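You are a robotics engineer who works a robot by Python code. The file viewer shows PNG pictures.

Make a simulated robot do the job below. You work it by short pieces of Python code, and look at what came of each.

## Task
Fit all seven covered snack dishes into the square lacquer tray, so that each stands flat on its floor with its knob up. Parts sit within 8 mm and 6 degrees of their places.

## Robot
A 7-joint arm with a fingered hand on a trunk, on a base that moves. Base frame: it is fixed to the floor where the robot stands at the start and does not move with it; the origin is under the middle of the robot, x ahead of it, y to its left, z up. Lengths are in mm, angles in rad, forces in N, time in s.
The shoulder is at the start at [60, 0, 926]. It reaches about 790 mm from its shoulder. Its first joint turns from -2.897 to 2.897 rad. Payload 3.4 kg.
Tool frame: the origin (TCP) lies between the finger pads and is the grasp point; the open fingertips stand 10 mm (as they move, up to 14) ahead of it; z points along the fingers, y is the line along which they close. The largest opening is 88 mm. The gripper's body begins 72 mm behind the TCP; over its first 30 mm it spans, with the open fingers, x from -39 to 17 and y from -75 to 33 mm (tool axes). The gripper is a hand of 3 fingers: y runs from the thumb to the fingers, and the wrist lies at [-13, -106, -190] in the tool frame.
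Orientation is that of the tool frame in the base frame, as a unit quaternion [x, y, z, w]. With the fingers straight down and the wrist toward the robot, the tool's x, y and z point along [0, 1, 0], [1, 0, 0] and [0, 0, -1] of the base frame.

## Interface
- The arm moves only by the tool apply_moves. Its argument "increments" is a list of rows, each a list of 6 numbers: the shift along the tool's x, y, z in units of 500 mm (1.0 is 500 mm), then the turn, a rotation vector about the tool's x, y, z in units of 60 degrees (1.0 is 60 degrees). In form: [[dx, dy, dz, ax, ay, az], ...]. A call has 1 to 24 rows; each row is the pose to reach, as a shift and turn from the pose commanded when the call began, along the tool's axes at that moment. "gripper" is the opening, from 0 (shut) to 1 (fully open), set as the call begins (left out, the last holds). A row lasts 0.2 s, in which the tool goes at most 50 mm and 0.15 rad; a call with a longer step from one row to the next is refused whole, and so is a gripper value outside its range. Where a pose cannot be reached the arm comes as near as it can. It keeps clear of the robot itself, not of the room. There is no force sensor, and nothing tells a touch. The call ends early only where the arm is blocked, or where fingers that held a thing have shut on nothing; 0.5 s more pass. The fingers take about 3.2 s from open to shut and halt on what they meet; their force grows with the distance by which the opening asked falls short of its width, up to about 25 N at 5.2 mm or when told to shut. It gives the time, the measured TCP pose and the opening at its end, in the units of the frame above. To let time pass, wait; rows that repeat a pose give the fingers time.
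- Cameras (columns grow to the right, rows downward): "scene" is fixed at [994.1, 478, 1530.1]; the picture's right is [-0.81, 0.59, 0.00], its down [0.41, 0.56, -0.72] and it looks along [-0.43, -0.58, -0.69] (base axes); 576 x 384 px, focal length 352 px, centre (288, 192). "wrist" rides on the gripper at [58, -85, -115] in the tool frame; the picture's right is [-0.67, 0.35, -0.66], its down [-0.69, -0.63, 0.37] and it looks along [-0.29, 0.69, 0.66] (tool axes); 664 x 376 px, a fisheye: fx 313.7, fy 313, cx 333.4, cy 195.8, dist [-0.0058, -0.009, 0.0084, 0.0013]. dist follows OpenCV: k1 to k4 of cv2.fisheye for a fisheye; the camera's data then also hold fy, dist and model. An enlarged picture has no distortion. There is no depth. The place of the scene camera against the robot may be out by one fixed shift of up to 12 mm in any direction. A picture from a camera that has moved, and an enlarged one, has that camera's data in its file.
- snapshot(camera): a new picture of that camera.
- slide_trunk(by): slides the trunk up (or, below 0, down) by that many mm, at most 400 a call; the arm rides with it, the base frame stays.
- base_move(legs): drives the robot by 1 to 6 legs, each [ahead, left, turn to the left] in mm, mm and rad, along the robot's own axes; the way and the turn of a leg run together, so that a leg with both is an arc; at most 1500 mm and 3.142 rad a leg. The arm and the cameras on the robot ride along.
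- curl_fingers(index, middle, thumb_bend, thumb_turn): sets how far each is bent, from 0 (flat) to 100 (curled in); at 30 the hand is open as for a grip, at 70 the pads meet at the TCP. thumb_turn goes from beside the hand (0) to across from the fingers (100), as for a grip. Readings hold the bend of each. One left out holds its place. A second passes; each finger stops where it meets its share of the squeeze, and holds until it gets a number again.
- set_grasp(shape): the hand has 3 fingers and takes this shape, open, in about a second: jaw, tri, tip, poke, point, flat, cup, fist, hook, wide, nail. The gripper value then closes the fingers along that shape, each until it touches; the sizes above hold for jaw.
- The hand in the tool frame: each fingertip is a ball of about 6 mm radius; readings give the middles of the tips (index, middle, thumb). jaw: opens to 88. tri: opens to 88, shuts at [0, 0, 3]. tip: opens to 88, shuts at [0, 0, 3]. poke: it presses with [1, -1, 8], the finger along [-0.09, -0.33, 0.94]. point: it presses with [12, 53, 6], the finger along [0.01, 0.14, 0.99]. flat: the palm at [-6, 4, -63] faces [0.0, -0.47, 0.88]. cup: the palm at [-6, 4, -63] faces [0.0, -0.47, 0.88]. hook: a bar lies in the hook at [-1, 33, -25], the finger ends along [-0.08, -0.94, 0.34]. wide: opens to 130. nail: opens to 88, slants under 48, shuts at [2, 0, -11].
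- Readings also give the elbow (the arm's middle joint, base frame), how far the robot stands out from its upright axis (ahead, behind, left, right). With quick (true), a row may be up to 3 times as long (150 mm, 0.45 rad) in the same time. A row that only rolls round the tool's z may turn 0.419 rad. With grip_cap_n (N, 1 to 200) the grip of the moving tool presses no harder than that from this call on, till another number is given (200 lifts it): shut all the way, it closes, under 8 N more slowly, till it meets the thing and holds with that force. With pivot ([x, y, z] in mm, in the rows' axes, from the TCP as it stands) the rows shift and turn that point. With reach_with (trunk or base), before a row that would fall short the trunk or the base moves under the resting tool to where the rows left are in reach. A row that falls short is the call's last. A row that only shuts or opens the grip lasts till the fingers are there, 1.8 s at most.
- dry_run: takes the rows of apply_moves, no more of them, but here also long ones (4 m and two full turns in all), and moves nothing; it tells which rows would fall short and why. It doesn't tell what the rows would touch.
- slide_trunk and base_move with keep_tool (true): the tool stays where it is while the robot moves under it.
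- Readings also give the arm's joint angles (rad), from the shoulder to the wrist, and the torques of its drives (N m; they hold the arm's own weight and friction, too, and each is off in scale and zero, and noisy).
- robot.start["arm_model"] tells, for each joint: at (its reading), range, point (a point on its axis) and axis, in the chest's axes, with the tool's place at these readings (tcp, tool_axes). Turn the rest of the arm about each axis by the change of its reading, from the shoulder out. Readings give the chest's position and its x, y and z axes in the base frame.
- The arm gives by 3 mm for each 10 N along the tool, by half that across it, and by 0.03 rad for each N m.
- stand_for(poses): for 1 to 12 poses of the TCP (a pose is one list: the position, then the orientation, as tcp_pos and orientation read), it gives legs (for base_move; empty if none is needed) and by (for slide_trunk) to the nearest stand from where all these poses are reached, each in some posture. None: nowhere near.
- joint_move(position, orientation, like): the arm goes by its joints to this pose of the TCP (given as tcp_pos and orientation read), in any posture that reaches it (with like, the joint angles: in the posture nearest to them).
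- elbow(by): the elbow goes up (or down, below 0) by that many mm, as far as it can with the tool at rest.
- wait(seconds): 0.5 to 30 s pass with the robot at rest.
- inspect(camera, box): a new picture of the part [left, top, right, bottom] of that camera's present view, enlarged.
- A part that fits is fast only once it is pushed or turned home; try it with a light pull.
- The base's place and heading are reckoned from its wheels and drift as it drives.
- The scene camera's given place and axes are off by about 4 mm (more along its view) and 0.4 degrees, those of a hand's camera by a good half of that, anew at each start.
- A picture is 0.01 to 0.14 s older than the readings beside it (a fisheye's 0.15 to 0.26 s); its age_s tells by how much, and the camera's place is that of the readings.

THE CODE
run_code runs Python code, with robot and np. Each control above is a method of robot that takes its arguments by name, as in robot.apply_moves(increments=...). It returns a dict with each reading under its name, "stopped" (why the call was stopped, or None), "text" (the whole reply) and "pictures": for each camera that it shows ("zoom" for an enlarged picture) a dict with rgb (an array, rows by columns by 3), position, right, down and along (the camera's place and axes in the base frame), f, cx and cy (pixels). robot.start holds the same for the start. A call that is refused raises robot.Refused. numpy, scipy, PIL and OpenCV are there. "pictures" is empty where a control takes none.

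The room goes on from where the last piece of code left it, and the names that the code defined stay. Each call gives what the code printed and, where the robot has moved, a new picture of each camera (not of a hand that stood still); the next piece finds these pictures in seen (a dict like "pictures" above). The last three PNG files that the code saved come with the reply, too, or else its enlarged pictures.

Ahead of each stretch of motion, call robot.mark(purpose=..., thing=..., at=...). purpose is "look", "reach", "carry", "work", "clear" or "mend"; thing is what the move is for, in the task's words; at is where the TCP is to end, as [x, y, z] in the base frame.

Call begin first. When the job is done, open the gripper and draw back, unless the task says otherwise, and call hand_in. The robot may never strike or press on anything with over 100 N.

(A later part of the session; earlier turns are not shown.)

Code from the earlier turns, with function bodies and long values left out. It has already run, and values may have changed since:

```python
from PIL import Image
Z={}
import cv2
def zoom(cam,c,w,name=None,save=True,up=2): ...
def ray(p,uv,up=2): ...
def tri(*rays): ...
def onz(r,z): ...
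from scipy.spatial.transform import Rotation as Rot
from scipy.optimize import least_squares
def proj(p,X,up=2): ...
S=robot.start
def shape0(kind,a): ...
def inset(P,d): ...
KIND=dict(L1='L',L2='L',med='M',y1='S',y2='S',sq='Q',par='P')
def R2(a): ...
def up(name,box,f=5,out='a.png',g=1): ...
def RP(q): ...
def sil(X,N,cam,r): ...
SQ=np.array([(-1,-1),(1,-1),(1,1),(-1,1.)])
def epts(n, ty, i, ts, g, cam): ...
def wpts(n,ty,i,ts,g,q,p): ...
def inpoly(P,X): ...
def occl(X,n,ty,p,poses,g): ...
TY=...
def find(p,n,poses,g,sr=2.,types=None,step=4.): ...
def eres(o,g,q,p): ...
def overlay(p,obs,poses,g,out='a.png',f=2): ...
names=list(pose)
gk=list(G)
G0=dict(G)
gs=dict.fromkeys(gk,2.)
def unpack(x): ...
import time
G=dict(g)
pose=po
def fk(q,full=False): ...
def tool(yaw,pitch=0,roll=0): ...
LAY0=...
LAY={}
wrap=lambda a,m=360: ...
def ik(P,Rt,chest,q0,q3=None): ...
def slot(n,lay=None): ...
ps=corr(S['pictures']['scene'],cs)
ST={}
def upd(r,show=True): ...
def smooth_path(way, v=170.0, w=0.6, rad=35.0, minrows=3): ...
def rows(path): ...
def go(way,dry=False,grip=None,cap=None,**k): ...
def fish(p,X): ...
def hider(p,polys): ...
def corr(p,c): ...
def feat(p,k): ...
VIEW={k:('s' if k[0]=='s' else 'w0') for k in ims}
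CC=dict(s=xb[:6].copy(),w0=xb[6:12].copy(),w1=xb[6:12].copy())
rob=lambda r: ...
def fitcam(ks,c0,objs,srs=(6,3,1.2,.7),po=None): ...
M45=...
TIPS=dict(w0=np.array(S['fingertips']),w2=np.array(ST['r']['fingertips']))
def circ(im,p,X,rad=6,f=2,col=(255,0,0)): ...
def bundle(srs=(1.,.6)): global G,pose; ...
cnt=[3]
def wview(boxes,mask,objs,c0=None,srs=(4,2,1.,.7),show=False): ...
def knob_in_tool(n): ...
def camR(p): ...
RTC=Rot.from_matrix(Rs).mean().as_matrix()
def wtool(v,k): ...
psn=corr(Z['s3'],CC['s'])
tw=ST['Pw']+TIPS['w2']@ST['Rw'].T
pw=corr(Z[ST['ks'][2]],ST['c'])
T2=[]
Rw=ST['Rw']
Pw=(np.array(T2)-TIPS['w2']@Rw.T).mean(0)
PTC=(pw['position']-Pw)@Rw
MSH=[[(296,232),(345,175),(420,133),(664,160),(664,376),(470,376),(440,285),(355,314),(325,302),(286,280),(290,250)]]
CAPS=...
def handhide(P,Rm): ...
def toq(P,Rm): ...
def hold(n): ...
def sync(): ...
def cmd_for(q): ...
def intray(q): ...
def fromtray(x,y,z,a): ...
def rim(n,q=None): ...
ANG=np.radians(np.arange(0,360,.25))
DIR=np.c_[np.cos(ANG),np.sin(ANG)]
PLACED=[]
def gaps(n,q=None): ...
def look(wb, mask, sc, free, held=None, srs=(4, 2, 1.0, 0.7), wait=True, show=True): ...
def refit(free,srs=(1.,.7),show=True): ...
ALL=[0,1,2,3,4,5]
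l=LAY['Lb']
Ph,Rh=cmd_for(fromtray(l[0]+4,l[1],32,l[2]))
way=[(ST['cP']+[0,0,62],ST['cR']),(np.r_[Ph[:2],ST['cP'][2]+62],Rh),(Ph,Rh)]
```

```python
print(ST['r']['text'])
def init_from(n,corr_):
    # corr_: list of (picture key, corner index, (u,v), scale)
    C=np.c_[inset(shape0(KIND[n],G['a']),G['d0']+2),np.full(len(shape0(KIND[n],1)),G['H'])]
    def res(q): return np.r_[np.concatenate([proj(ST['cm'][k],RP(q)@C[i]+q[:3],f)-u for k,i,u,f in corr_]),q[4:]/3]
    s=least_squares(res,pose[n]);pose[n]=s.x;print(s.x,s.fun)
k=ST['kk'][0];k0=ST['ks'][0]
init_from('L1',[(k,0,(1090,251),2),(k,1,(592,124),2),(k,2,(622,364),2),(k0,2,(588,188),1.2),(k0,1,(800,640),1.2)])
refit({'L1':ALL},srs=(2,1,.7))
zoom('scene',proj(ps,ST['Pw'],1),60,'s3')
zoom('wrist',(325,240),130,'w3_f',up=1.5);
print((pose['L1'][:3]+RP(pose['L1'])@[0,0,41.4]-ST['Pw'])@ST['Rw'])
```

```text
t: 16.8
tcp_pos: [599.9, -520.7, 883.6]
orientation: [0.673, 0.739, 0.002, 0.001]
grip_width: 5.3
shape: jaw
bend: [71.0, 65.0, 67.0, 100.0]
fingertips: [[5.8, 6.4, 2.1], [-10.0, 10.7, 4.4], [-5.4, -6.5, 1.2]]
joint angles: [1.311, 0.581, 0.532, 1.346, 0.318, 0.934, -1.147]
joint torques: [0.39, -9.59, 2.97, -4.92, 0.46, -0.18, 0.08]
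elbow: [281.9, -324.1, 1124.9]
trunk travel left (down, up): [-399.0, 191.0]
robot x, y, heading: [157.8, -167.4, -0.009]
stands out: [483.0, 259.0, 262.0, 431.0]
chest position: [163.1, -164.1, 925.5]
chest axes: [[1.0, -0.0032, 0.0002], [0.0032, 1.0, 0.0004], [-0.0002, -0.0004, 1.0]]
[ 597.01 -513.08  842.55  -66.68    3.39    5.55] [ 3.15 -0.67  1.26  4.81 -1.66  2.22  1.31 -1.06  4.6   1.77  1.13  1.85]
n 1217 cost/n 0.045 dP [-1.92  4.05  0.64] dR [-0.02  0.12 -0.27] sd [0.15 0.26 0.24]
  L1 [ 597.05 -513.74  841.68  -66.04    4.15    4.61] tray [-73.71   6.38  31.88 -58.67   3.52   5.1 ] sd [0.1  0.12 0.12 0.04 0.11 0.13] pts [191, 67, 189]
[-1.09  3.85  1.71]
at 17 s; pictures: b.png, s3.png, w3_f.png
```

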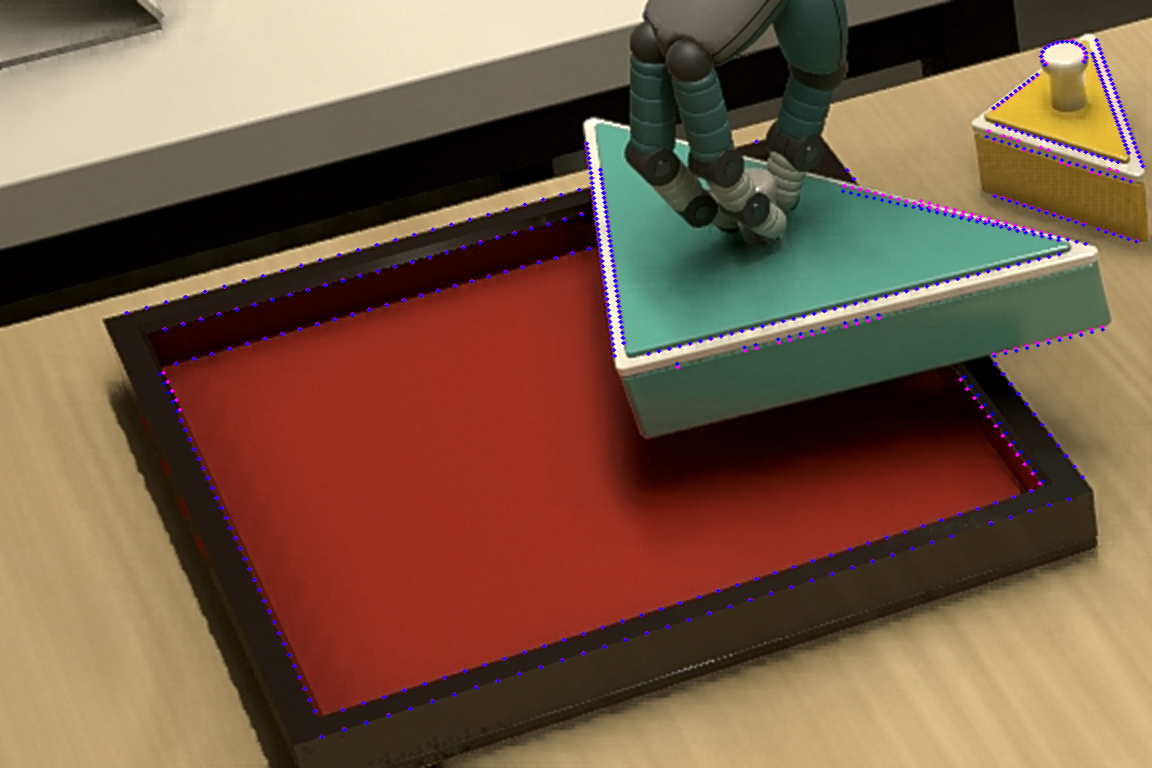

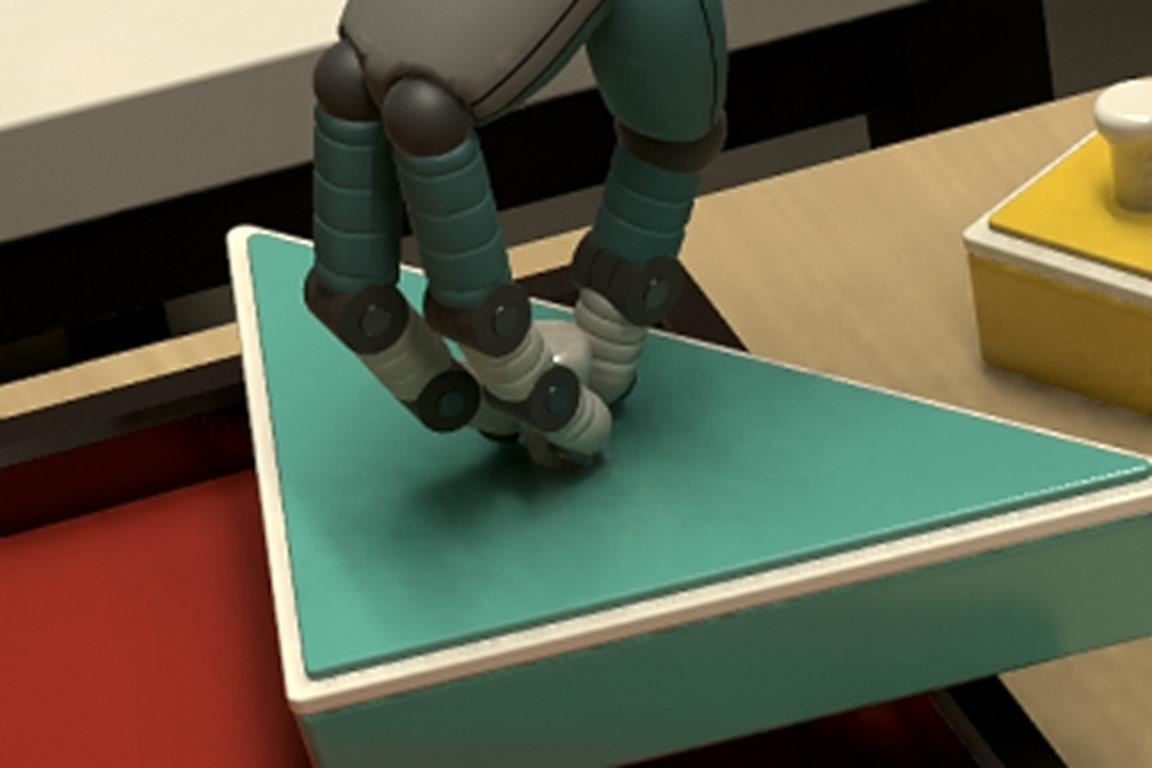

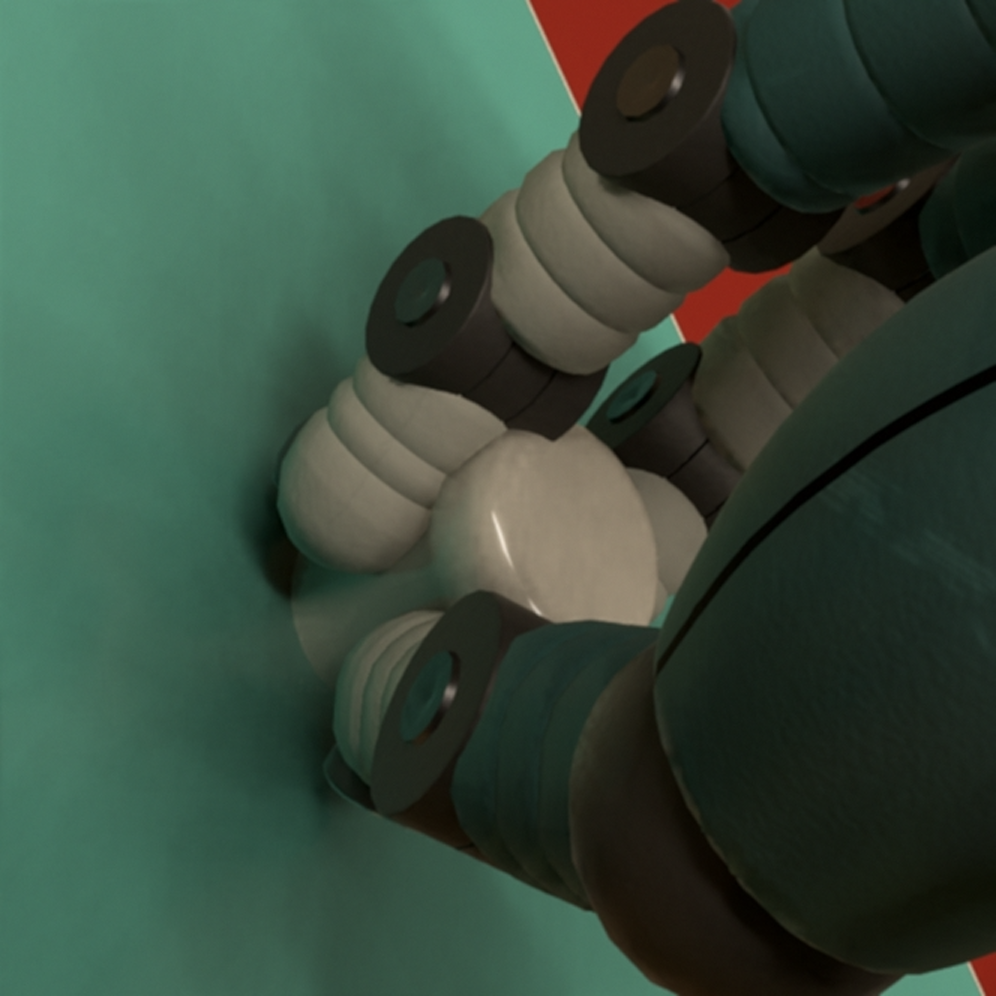

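```python
WB=[((240,240),340),((330,110),300)];SCT=[(pose['tray'][:3]+[0,0,30],120)]
for i in range(2):
    hold('L1');look(WB,MSH,SCT,{'L1':ALL},held='L1',srs=(8,4,2,1,.7));print(ST['r']['t'],ST['r']['fingertips'],ST['r']['bend'],ST['r']['grip_width'])
```

```text
n 1248 cost/n 0.039 dP [-2.23  4.17  0.67] dR [-0.05  0.09 -0.32] sd [0.13 0.24 0.2 ]
  L1 [ 595.3  -518.07  842.41  -67.71    2.12    6.41] tray [-74.89   1.85  32.61 -60.33   1.28   6.63] sd [0.08 0.11 0.1  0.05 0.1  0.09] pts [178, 67, 177]
17.3 [[5.2, 4.4, 3.1], [-12.2, 10.1, 4.1], [-6.2, -6.7, 1.6]] [70.0, 65.0, 67.0, 100.0] 4.1
n 1247 cost/n 0.037 dP [-2.24  4.15  0.66] dR [-0.05  0.09 -0.32] sd [0.13 0.24 0.19]
  L1 [ 595.26 -518.15  842.37  -67.65    2.14    6.44] tray [-74.91   1.77  32.57 -60.28   1.3    6.66] sd [0.08 0.11 0.11 0.05 0.1  0.09] pts [176, 67, 180]
17.8 [[5.2, 4.4, 3.1], [-12.2, 10.1, 4.1], [-6.2, -6.7, 1.6]] [71.0, 65.0, 67.0, 100.0] 4.1
at 18 s; pictures: scene, wrist, a.png, b.png
```

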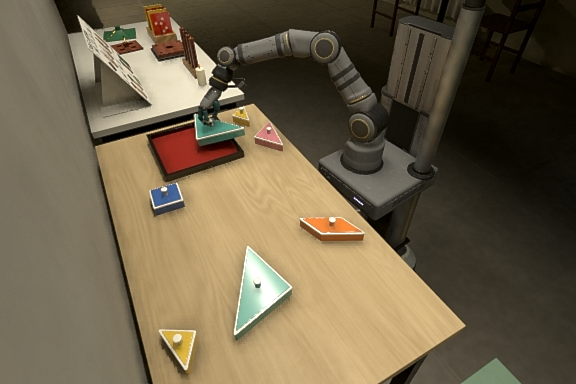

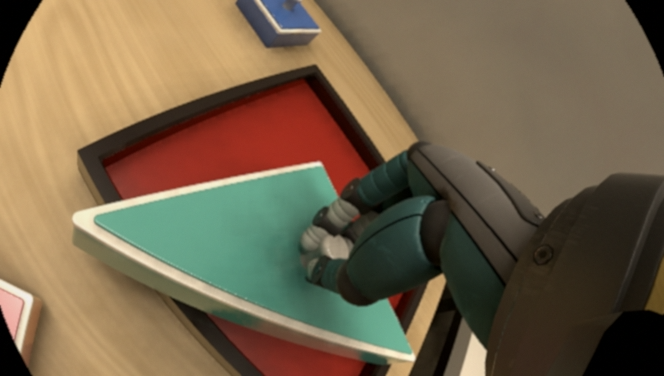

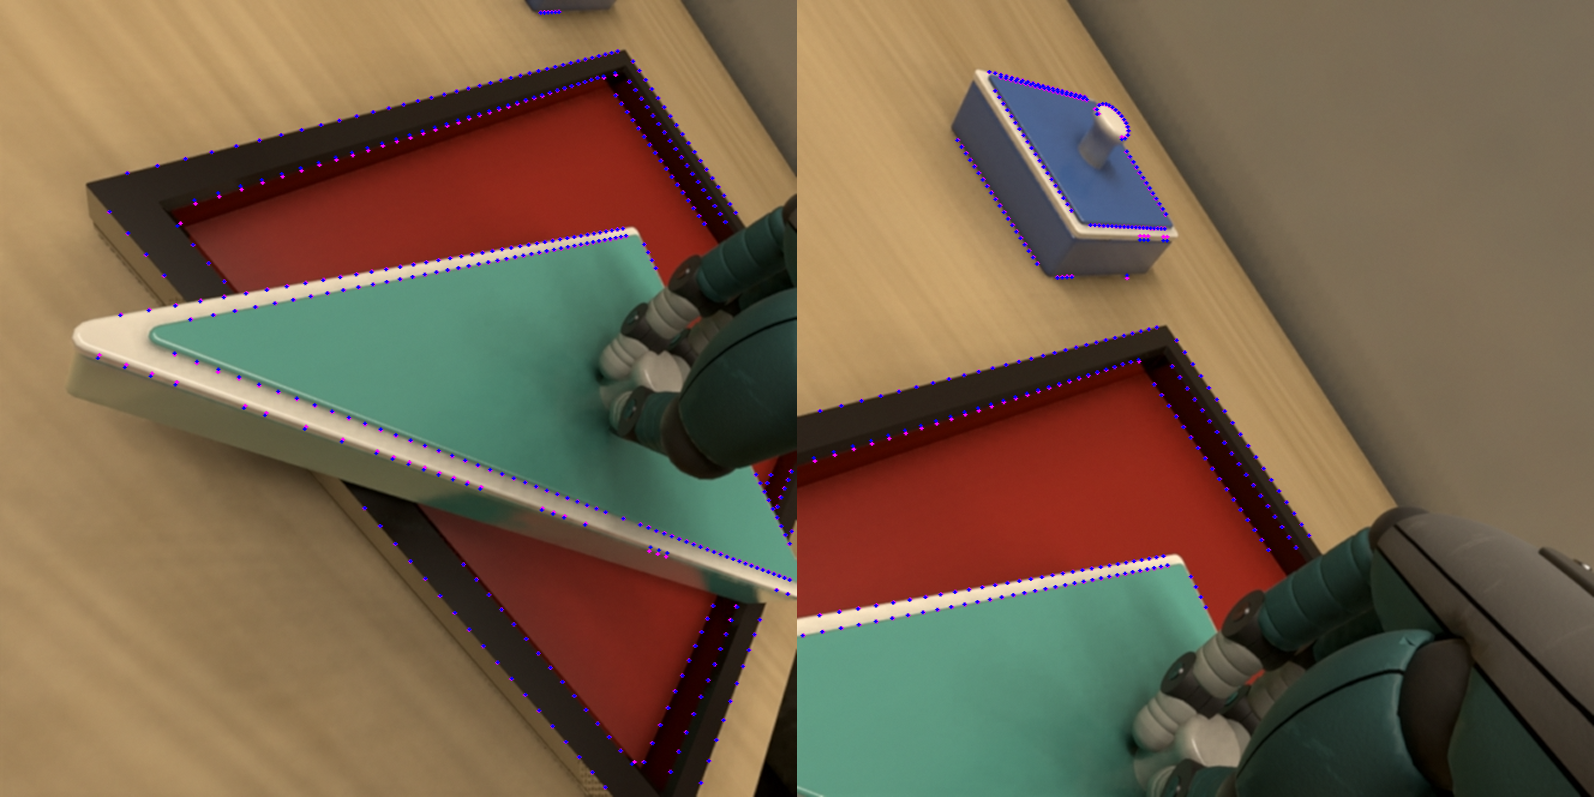

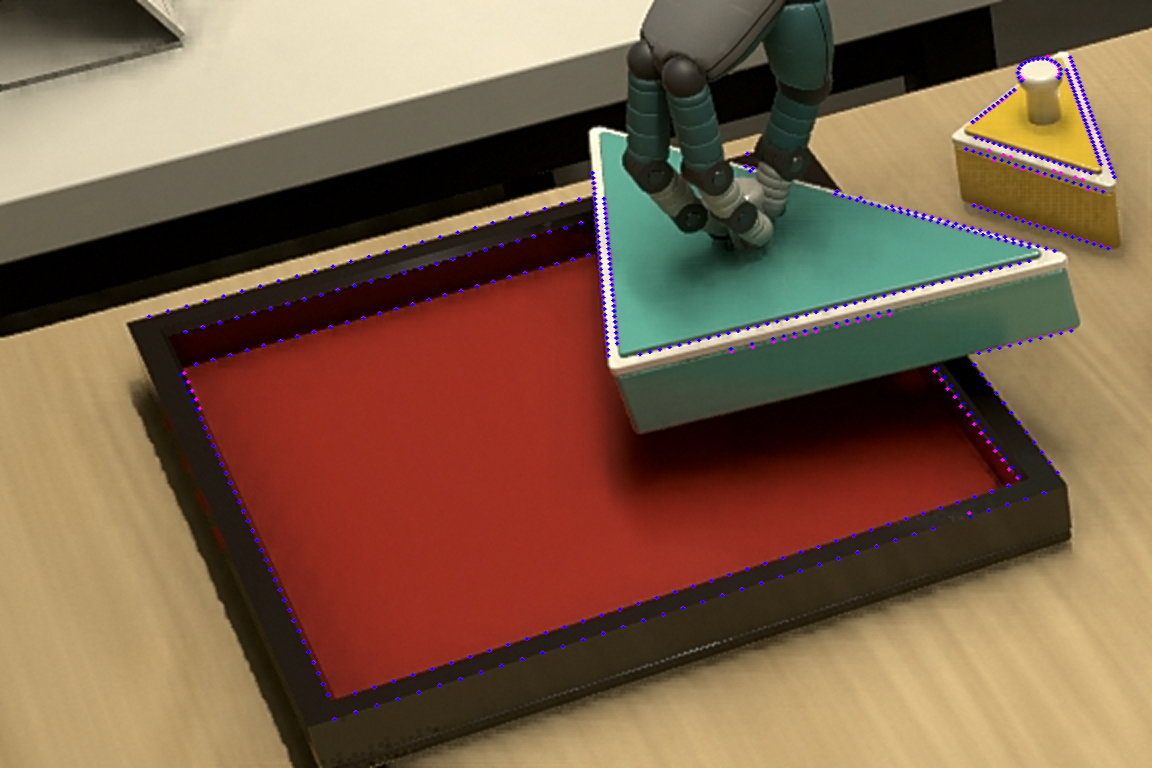

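```python
hold('L1');l=LAY['Lb']
way=[cmd_for(fromtray(l[0]+5,l[1],27,l[2]))]
go(way,dry=True,w=.4)
robot.mark(purpose='carry',thing='large green triangle dish',at=(way[0][0]-[0,0,27]).tolist())
go(way,w=.4)
look(WB,MSH,SCT,{'L1':ALL},held='L1',srs=(8,4,2,1,.7));print(ST['r']['fingertips'],gaps('L1'))
```

```text
9 every row is in reach
fingertips at the last pose, as now bent (base frame): [[604.0, -518.0, 876.0], [602.0, -535.0, 876.0], [590.0, -523.0, 877.0]]
{'stopped': None, 't': 19.9, 'tcp_pos': [598.1, -519.9, 878.9], 'orientation': [0.837, 0.544, 0.012, 0.06], 'grip_width': 3.3, 'fingertips': [[5.2, 4.4, 3.1], [-12.2, 10.1, 4.1], [-6.2, -7.0, 0.9]], 'joint angles': [1.23, 0.321, 0.422, 1.735, 0.367, 0.428, -0.759], 'robot x, y, heading': [157.8, -167.4, -0.009], 'chest position': [163.1, -163.9, 925.5]}
n 1033 cost/n 0.036 dP [-3.36  4.01  2.65] dR [-0.07  0.    0.3 ] sd [0.16 0.28 0.35]
  L1 [ 595.56 -520.32  837.72  -96.85    0.66   -0.15] tray [-74.34  -0.34  27.92 -89.47   0.67  -0.06] sd [0.07 0.12 0.12 0.05 0.09 0.13] pts [154, 68, 206]
[[5.2, 4.4, 3.1], [-12.2, 10.1, 4.1], [-6.2, -7.0, 0.9]] {'near': 6.9, 'left': 8.3, 'right': 6.9}
at 20 s; pictures: scene, wrist, a.png, b.png
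```

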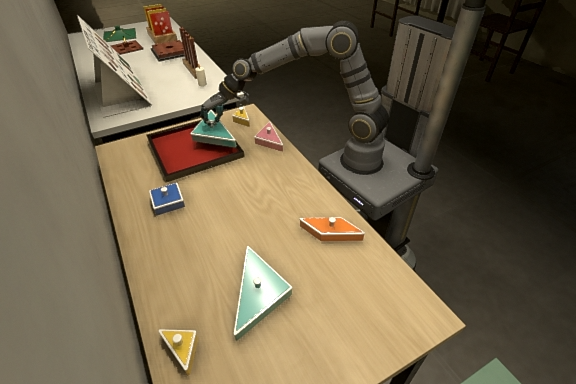

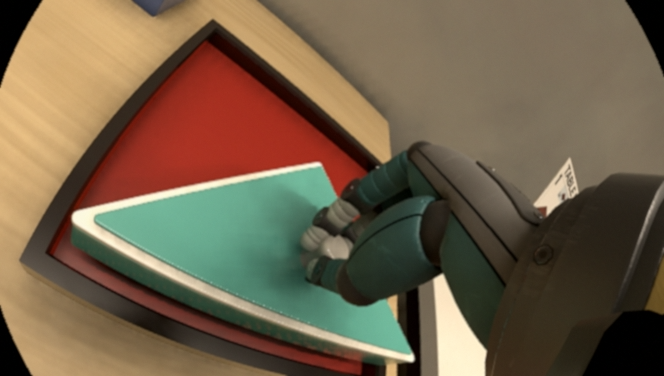

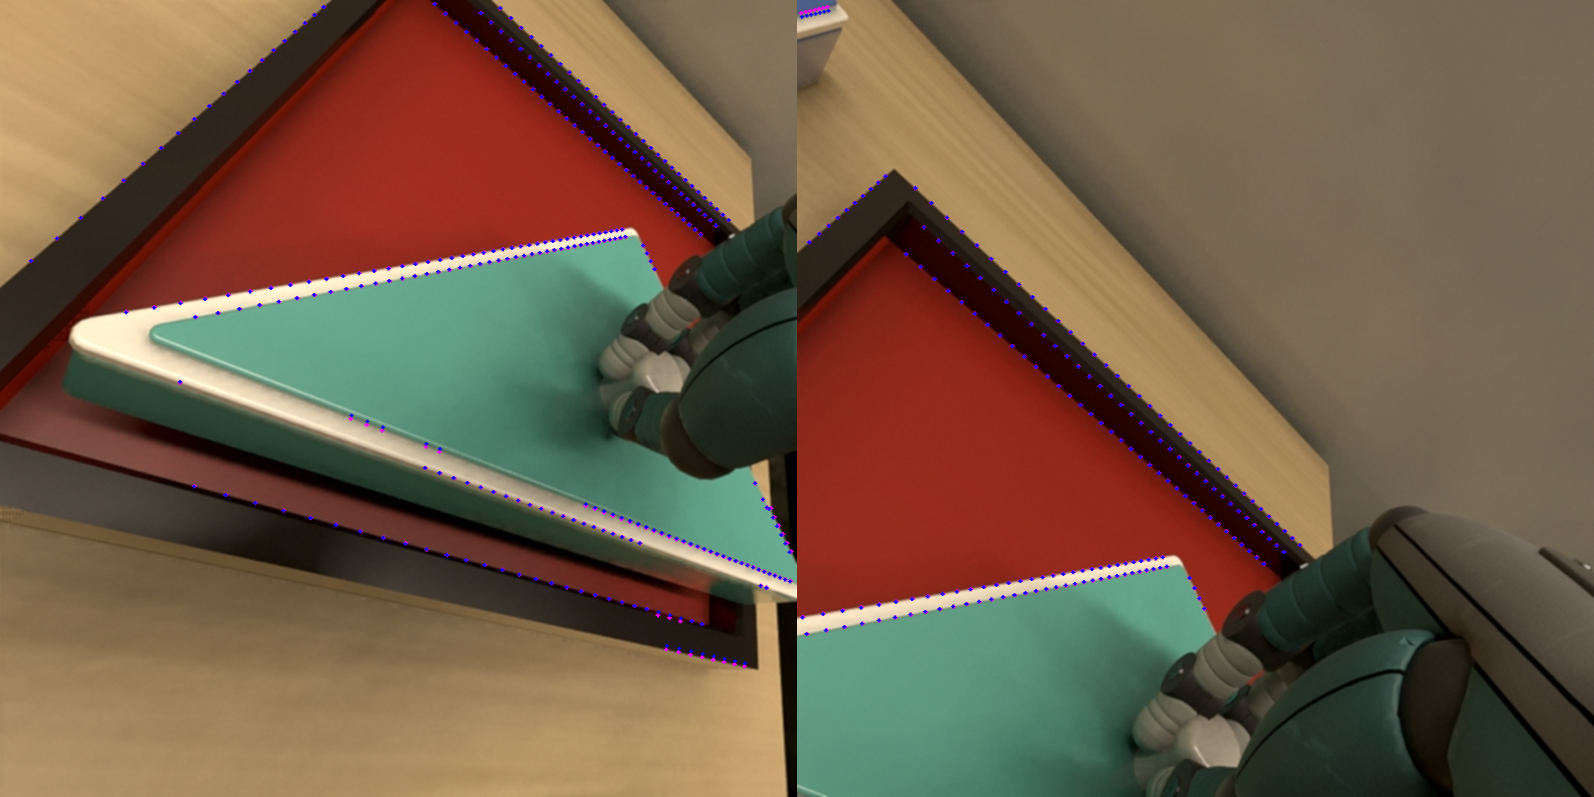

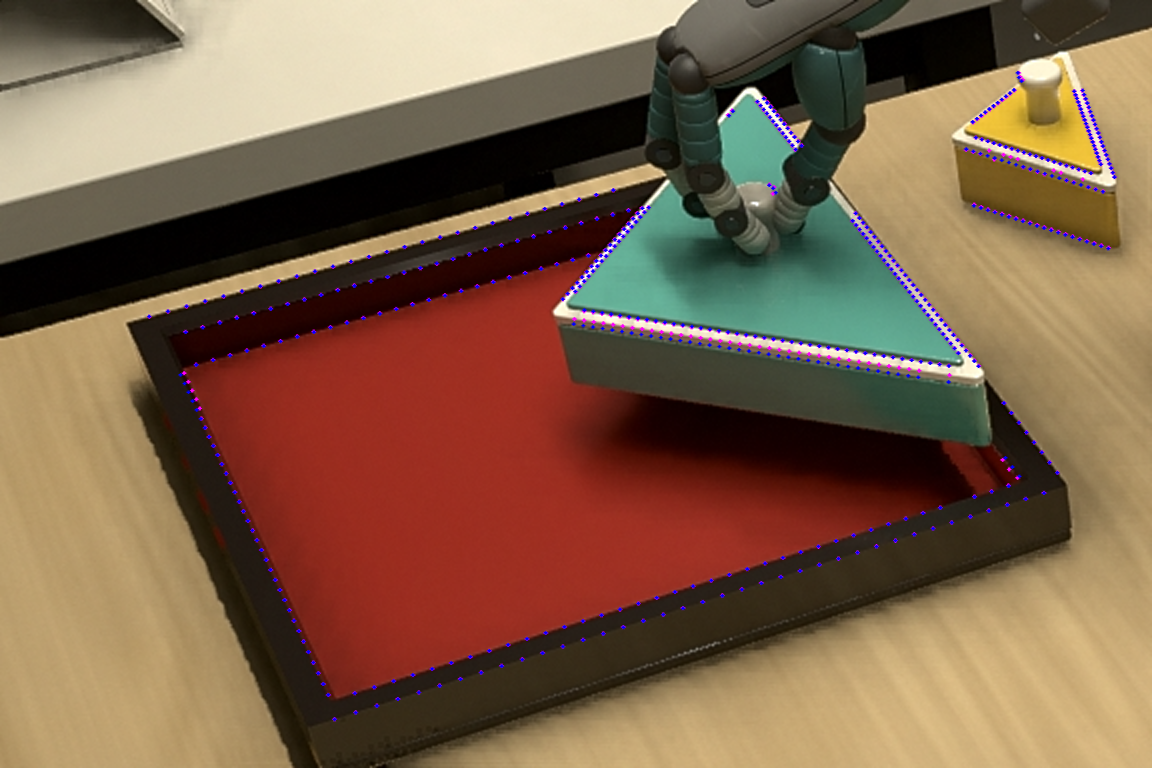

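```python
def lines(p,f=2,gam=.6):
    im=cv2.resize((255*(p['rgb']/255.)**gam).astype(np.uint8),None,fx=f,fy=f,interpolation=cv2.INTER_CUBIC).copy();q=pose['tray']
    for h,z,col in [(G['To'],G['Th'],(0,255,0)),(G['Ti'],G['Tf'],(0,0,255)),(G['Ti'],G['Th']-G['Tcz'],(0,255,255)),(G['Ti']+G['Tc'],G['Th'],(255,255,0))]:
        for i in range(4):
            X=np.c_[np.linspace(SQ[i],SQ[(i+1)%4],61)*h,np.full(61,z)]@RP(q).T+q[:3]
            for x in X:
                if (x-p['position'])@p['along']>20: cv2.circle(im,tuple(np.int32((proj(p,x,f)-.5)*16).tolist()),20,col,-1,cv2.LINE_AA,4)
    return im
for nm,c,w in [('a',(70,250),110),('b',(215,55),90)]:
    Image.fromarray(lines(corr(zoom('wrist',c,w,'t_'+nm,save=False),ST['c']))).save(nm+'.png')
```

```text
at 20 s; pictures: a.png, b.png
```

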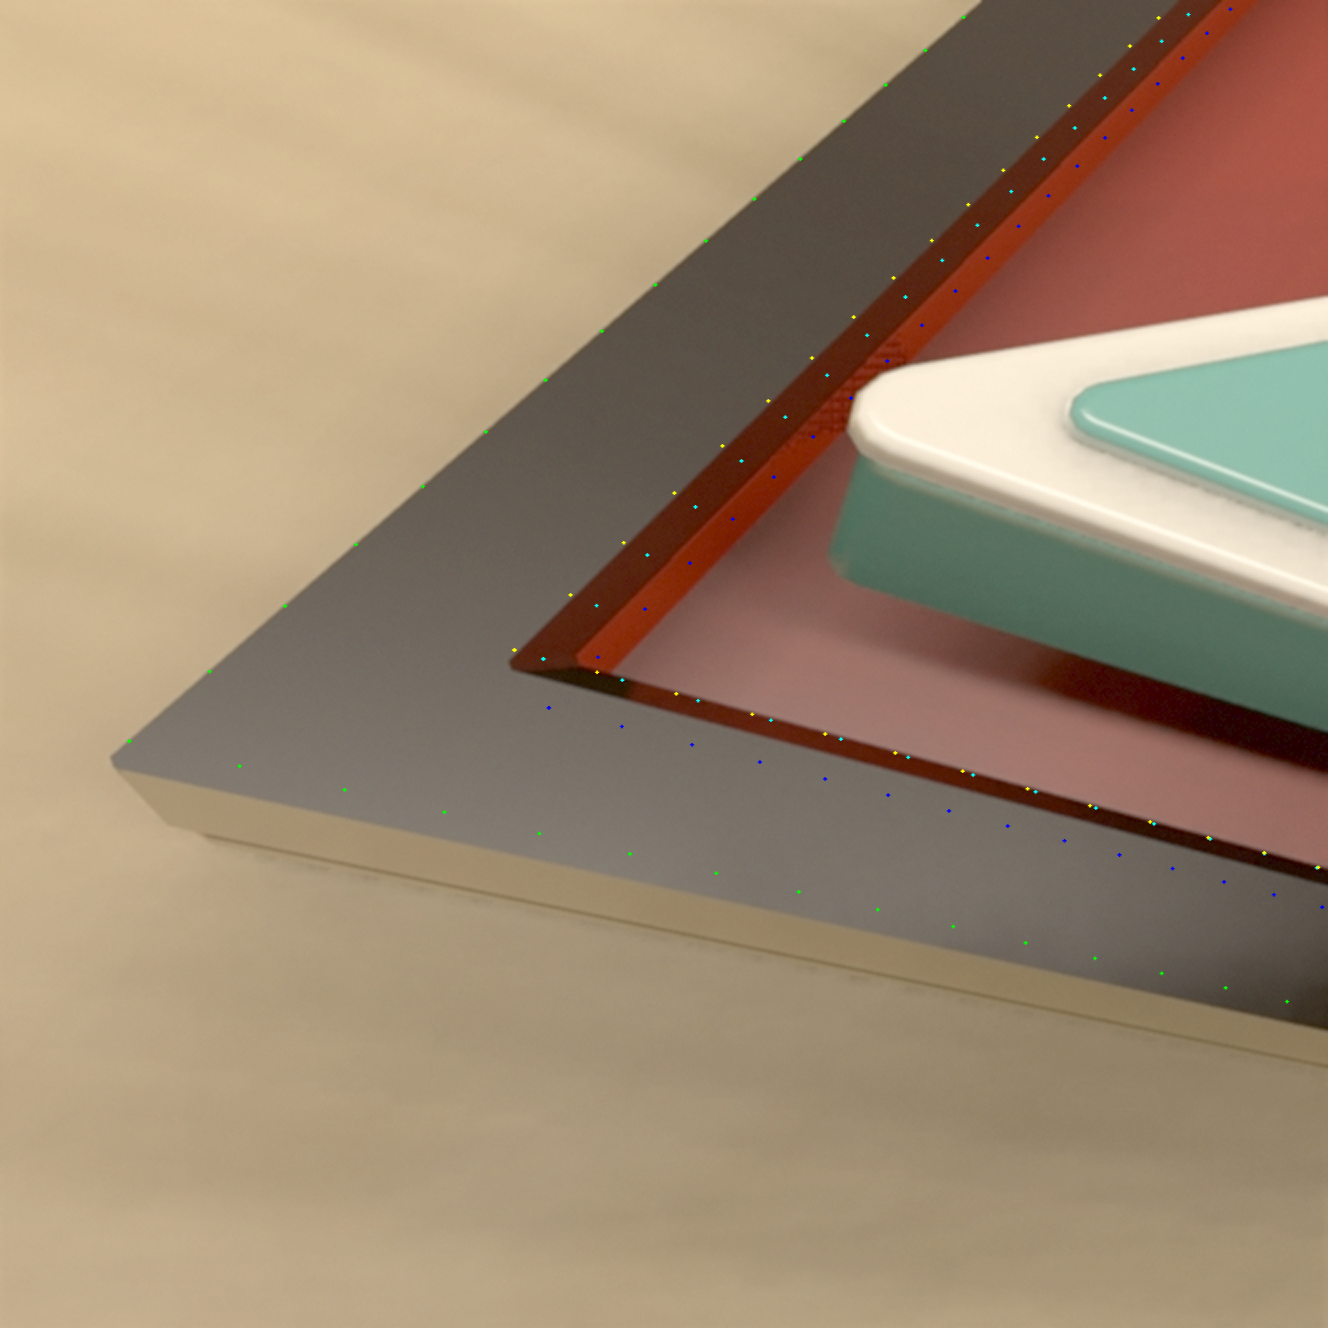

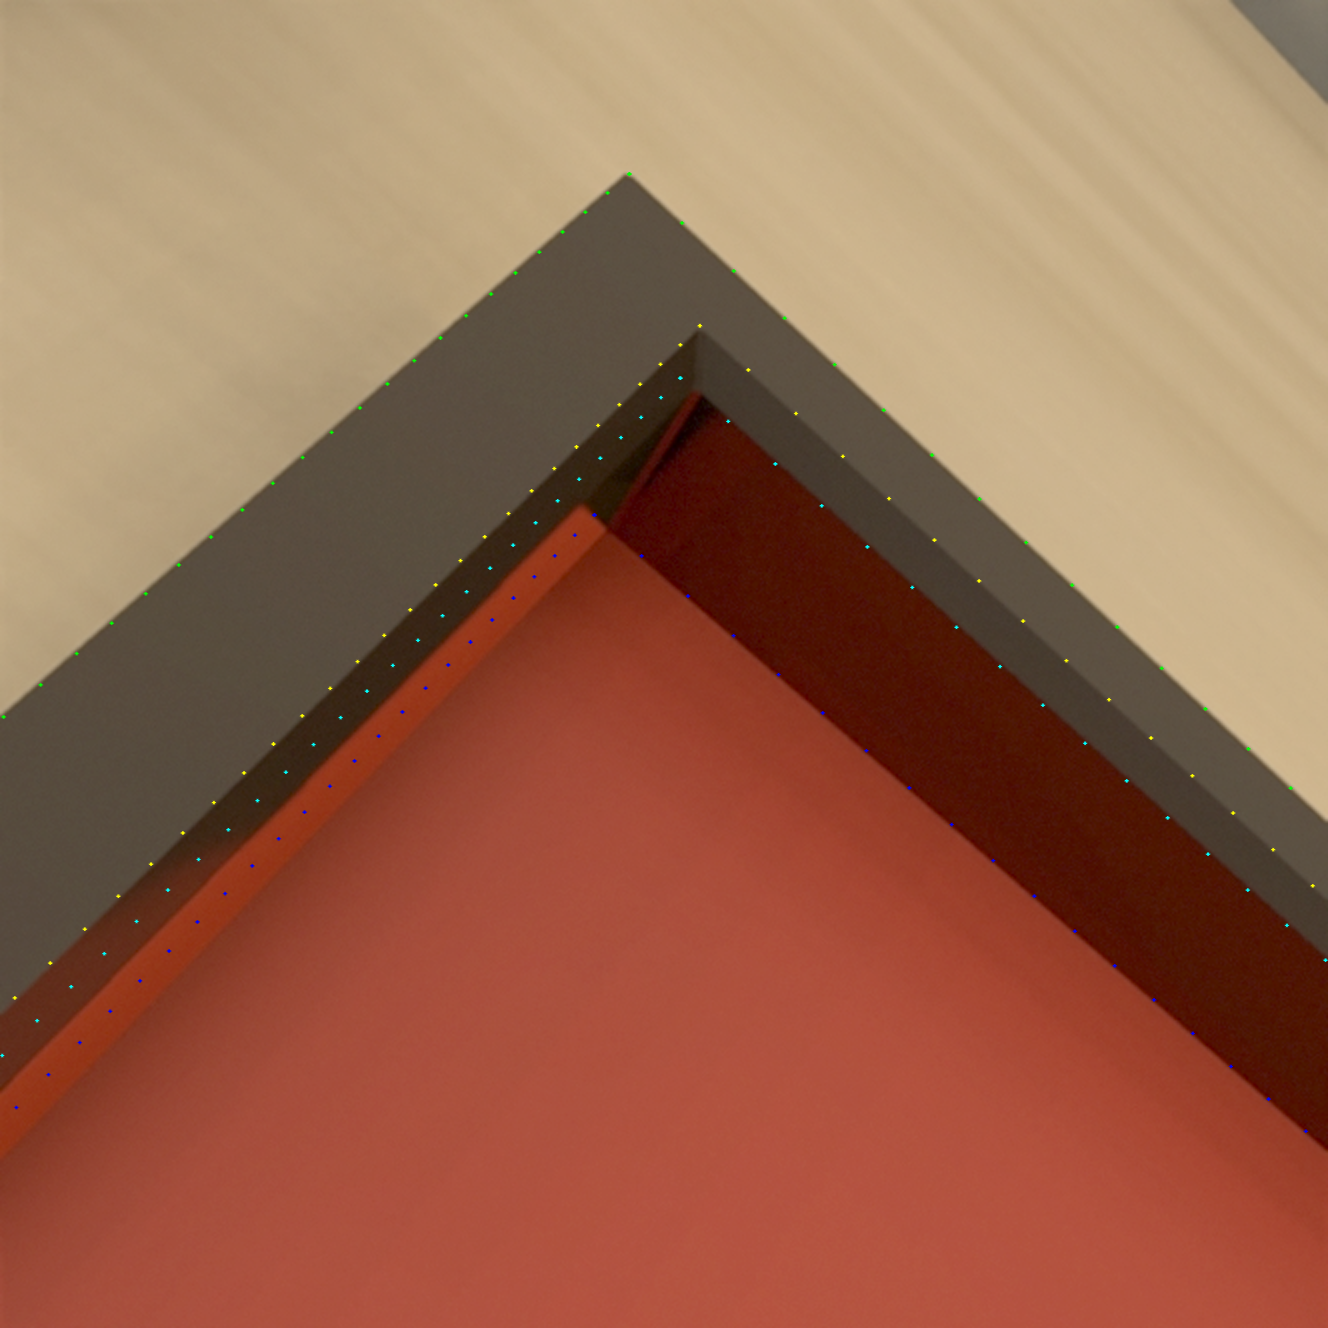

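```python
G.update(Ti=120.,Tc=2.,Tcz=3.,To=131.8);G0.update(Tc=2.,Tcz=3.);gs.update(Tc=.3,Tcz=.5)
TY['J']=('red',-1,25,.15);TY['W']=('sred',-1,25,.3)
_find=find
def find(p,n,poses,g,sr=2.,types=None,step=4.):
    out=_find(p,n,poses,g,sr,types,step)
    if n=='tray':
        q=poses[n];cam=(p['position']-q[:3])@RP(q);keep=[]
        for o in out:
            a,b=SQ[o['i']]*g['Ti'],SQ[(o['i']+1)%4]*g['Ti'];e=(b-a)/np.linalg.norm(b-a);s=(cam[:2]-a)@[e[1],-e[0]]/(cam[2]-25)
            if o['ty']=='J' or (o['ty'] in 'FW' and s>-.6) or (o['ty']=='I' and s<.85): continue
            keep.append(o)
        out=keep
    return out
def manual(p,ty,i,uvs):
    ts=np.linspace(-.02,1.02,2081);X,N=wpts('tray',ty,i,ts,G,pose['tray'],p);ok=(X-p['position'])@p['along']>20;ts=ts[ok];u=proj(p,X[ok],1);U=np.array(uvs)/2.
    j=np.linalg.norm(u[None]-U[:,None],axis=2).argmin(1);T=u[-1]-u[0];T/=np.linalg.norm(T)
    return dict(n='tray',ty=ty,i=i,ts=ts[j],u=U,nn=np.tile([T[1],-T[0]],(len(U),1)),w=1.,sc=5)
vm=ST['v'];pa,pb=corr(Z['t_a'],ST['c']),corr(Z['t_b'],ST['c'])
MAN={'t_a':[manual(pa,*a) for a in [('O',2,[(112,755),(982,0)]),('I',2,[(511,658),(1180,0)]),('W',2,[(578,657),(1212,0)]),('F',2,[(615,672),(1255,0)]),('O',3,[(113,767),(1328,1029)]),('I',3,[(513,668),(1328,884)]),('W',3,[(615,673),(1328,871)])]],
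't_b':[manual(pb,*a) for a in [('O',2,[(627,173),(0,715)]),('I',2,[(699,331),(0,1015)]),('W',2,[(697,393),(0,1092)]),('F',2,[(608,529),(0,1160)]),('O',1,[(627,173),(1328,822)]),('I',1,[(699,331),(1328,902)]),('W',1,[(699,393),(1328,960)]),('F',1,[(608,529),(1328,1151)])]]}
Lnow=pose['L1'].copy();L1at={'s':None};q_start=np.array([627.84,-188.2,803.08,-152.98,0,0]);vprev='w%d'%(cnt[0]-1)
q_prev=np.array([595.26,-518.15,842.37,-67.65,2.14,6.44])
V2={k:(v,'a') for k,v in VIEW.items()}
V2.update({k:(vm,'c') for k in ST['ks']});V2[ST['kk'][0]]=('s','c');V2.update({vprev+'_0':(vprev,'b'),vprev+'_1':(vprev,'b'),'s'+vprev+'_0':('s','b')})
vs=['s','w0','w1','w2',vprev,vm];nv=36;pose['L1']=q_start
def unp(x):
    g=dict(zip(gk,x[nv:nv+len(gk)]));y=x[nv+len(gk):-12].reshape(-1,3);cc=dict(zip(vs,x[:nv].reshape(-1,6)))
    po={n:np.array([a[0],a[1],803.08,a[2],0,0]) for n,a in zip(names,y)}
    return g,dict(a=po,b={**po,'L1':x[-12:-6]},c={**po,'L1':x[-6:]}),{k:corr(Z[k],cc[V2[k][0]]) for k in V2},cc
x=np.r_[np.concatenate([CC[v] for v in vs]),[G[k] for k in gk],np.array([pose[n][[0,1,3]] for n in names]).ravel(),q_prev,Lnow];c0=CC['s'].copy();t0=time.time()
for sr in (1.5,.7):
    g,po,cams,cc=unp(x);OB={k:[o for n in names for o in find(cams[k],n,po[V2[k][1]],g,sr)] for k in V2}
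    def res(x):
        g,po,cams,cc=unp(x)
        r=np.concatenate([eres(o,g,po[V2[k][1]][o['n']],cams[k])*o['w'] for k in V2 for o in OB[k]])
        m=np.concatenate([eres(o,g,po['a']['tray'],corr(Z[k],cc[vm])) for k in MAN for o in MAN[k]])
        return np.r_[rob(r)*.4,(cc['s']-c0)[[0,1,2,5]]*100,[(g[k]-G0[k])/gs[k] for k in gk],m*1.5]
    s=least_squares(res,x,max_nfev=6);x=s.x;print(s.cost,len(s.fun),time.time()-t0)
G,po,cams,cc=unp(x);pose=po['c'];CC.update(cc);print(s.fun[-30:]/1.5);print(cc['s']);print({k:round(float(v),2) for k,v in G.items()});print(pose)
ST['c']=cc[vm];refit({'L1':ALL},show=False);print(gaps('L1'))
```

```text
282.3953084552192 6908 17.58300280570984
246.2750695468579 6837 35.013983726501465
[-0.14  0.05 -0.05 -0.03 -1.27  3.91 -1.61  1.    0.61 -0.88 -0.64 -0.74 -0.29  1.91  0.38  1.05 -0.35  0.87 -1.91  0.58 -0.56 -0.47  0.38  0.7
 -0.6   0.39  0.26  0.2  -0.68 -0.33]
[-4.62 -8.72 -5.36 -0.78 -0.05  0.11]
{'a': 236.6, 'd0': 0.93, 'dl': 3.8, 'H': 29.49, 'hl': 1.81, 't': 3.77, 'db': 0.16, 'r': 0.72, 'rl': 0.58, 'hk': 53.22, 'rk': 8.39, 'rb': 2.02, 'To': 131.3, 'Ti': 119.45, 'Th': 24.99, 'Tf': 7.59, 'Tc': 1.93, 'Tcz': 3.0}
{'L1': array([ 595.8 , -519.99,  838.29,  -96.76,    0.6 ,    0.31]), 'L2': array([793.68,  76.13, 803.08,  51.79,   0.  ,   0.  ]), 'med': array([ 435.06, -414.78,  803.08, -107.46,    0.  ,    0.  ]), 'y1': array([ 441.92, -589.83,  803.08, -110.67,    0.  ,    0.  ]), 'y2': array([987.84,  92.39, 803.08,  96.88,   0.  ,   0.  ]), 'sq': array([ 846.1 , -332.54,  803.08, -100.98,    0.  ,    0.  ]), 'par': array([541.44,  37.74, 803.08, -35.48,   0.  ,   0.  ]), 'tray': array([ 669.28, -529.68,  803.08,   -7.38,    0.  ,    0.  ])}
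n 986 cost/n 0.028 dP [-1.99  3.81  2.04] dR [-0.05  0.08  0.28] sd [0.31 0.28 0.34]
  L1 [ 595.84 -519.9   838.36  -96.76    0.59    0.31] tray [-74.09   0.26  27.7  -89.38   0.54   0.38] sd [0.09 0.15 0.16 0.05 0.09 0.14] pts [181, 67, 207]
{'near': 5.7, 'left': 6.4, 'right': 6.1}
at 20 s; pictures: none, as the robot has not moved
```

```python
for n,(k,C) in LAY0.items(): LAY[n][:2]=np.mean(C,0)*G['a']/4
hold('L1');l=LAY['Lb']
go([cmd_for(fromtray(l[0]+2.5,l[1],12,l[2])),cmd_for(fromtray(l[0]-.3,l[1],3,l[2]))],v=45)
WB=[((240,240),340),((250,90),300)]
look(WB,MSH,SCT,{'L1':ALL},held='L1');print(ST['r']['fingertips'],gaps('L1'))
```

```text
{'stopped': None, 't': 21.9, 'tcp_pos': [592.6, -519.4, 853.8], 'orientation': [0.84, 0.538, 0.009, 0.067], 'grip_width': 3.3, 'fingertips': [[5.2, 4.4, 3.1], [-12.2, 10.1, 4.1], [-6.2, -7.0, 0.9]], 'joint angles': [1.258, 0.342, 0.447, 1.805, 0.4, 0.332, -0.81], 'robot x, y, heading': [157.8, -167.4, -0.009], 'chest position': [163.1, -163.9, 925.5]}
n 1057 cost/n 0.038 dP [-2.23  3.16  1.25] dR [-0.02  0.27 -0.1 ] sd [0.27 0.21 0.34]
  L1 [ 590.11 -519.95  813.07  -97.78    0.07    0.28] tray [-79.76  -0.53   2.41 -90.4    0.03   0.28] sd [0.1  0.13 0.15 0.05 0.09 0.15] pts [197, 93, 203]
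[[5.2, 4.4, 3.1], [-10.8, 9.0, 4.3], [-6.2, -7.0, 0.9]] {'near': 0.4, 'left': 6.5, 'right': 6.0}
at 22 s; pictures: scene, wrist, a.png, b.png
```

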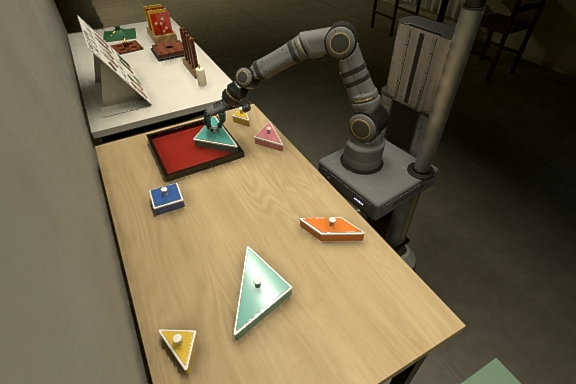

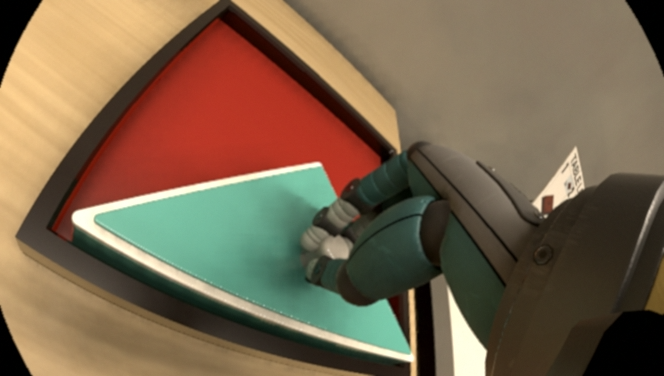

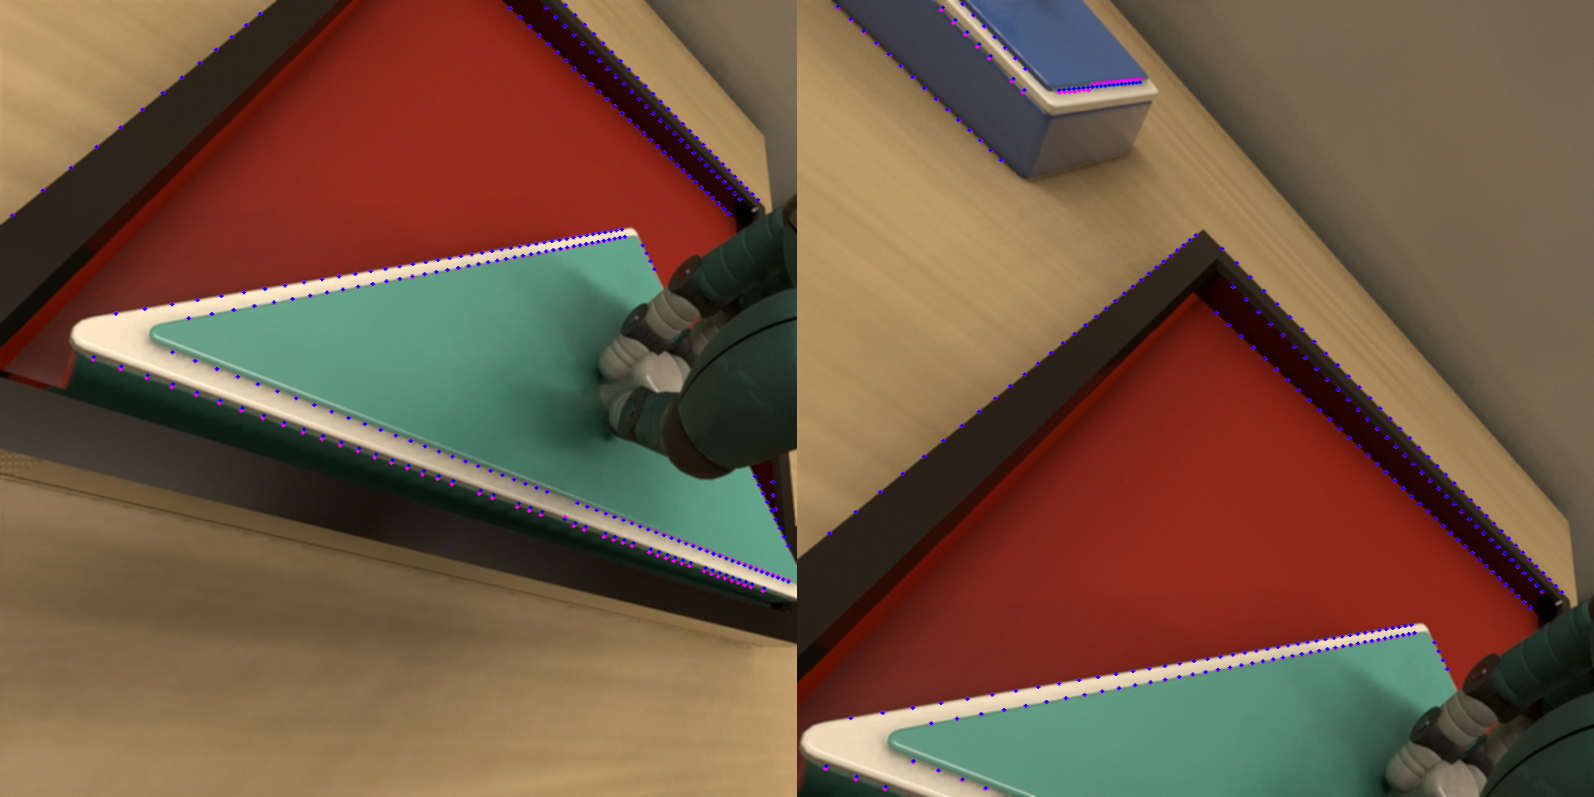

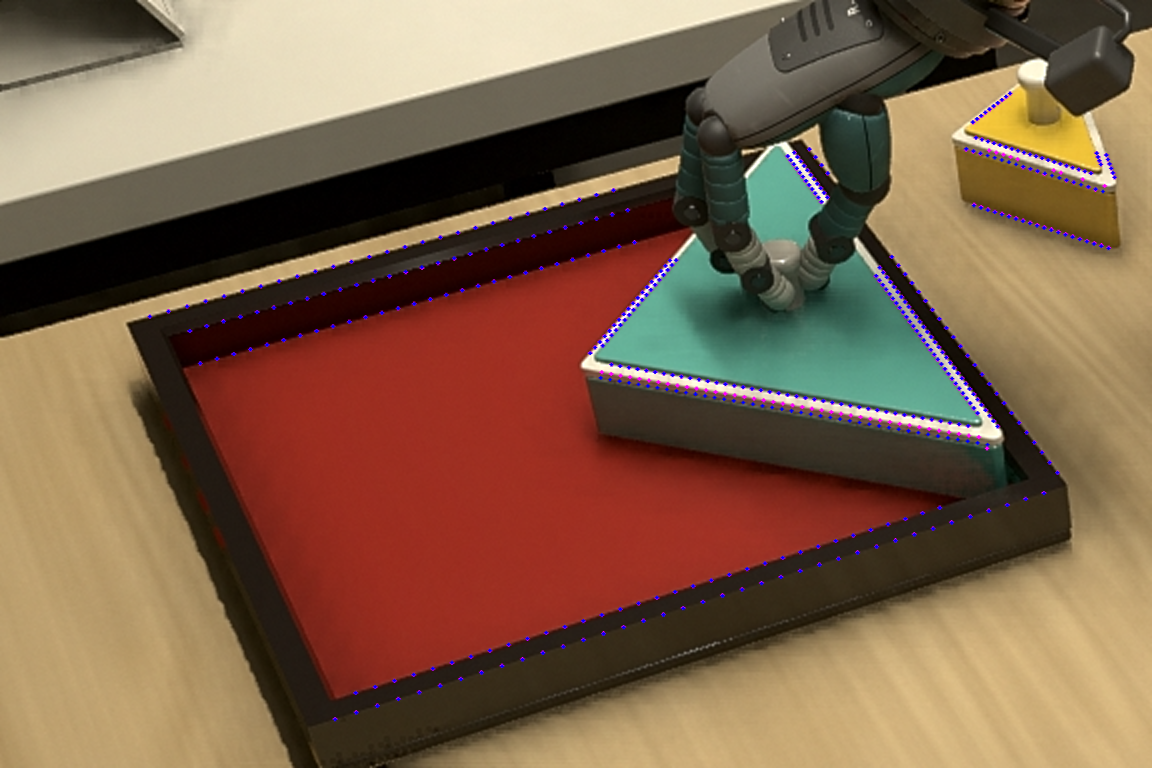

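```python
TY['D']=('sat',-1,25,.2)
hold('L1')
go([cmd_for(fromtray(l[0]-1.,l[1]-.3,-1.2,l[2]))],minrows=2)
robot.mark(purpose='clear',thing='large green triangle dish',at=(ST['cP']+[0,0,45]).tolist())
upd(robot.apply_moves(increments=[[0]*6],gripper=.4))
look(WB,M45,SCT,{'L1':ALL},wait=False,srs=(6,3,1.5,.7));print(gaps('L1'))
```

```text
{'stopped': None, 't': 23.2, 'tcp_pos': [592.0, -519.9, 852.2], 'orientation': [0.838, 0.541, 0.009, 0.067], 'grip_width': 3.7, 'fingertips': [[5.5, 5.0, 2.3], [-11.0, 10.5, 4.4], [-6.2, -7.0, 0.9]], 'joint angles': [1.271, 0.349, 0.461, 1.806, 0.408, 0.326, -0.833], 'robot x, y, heading': [157.8, -167.5, -0.009], 'chest position': [162.8, -163.8, 925.6]}
{'stopped': None, 't': 25.0, 'tcp_pos': [591.5, -518.6, 852.6], 'orientation': [0.839, 0.541, 0.009, 0.066], 'grip_width': 41.5, 'fingertips': [[4.5, 23.6, 3.4], [-9.5, 24.2, 3.4], [3.1, -29.6, 2.7]], 'joint angles': [1.264, 0.347, 0.452, 1.799, 0.401, 0.337, -0.822], 'robot x, y, heading': [157.8, -167.5, -0.009], 'chest position': [162.7, -163.6, 925.6]}
n 979 cost/n 0.022 dP [-2.47  2.49  4.6 ] dR [ 0.05  0.56 -0.04] sd [0.27 0.21 0.35]
  L1 [ 589.72 -519.71  810.94  -97.01   -0.12    0.02] tray [-80.18  -0.34   0.28 -89.63  -0.12   0.01] sd [0.1  0.13 0.15 0.05 0.1  0.14] pts [148, 89, 199]
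{'near': 0.0, 'left': 6.8, 'right': 5.7}
at 25 s; pictures: scene, wrist, a.png, b.png
```

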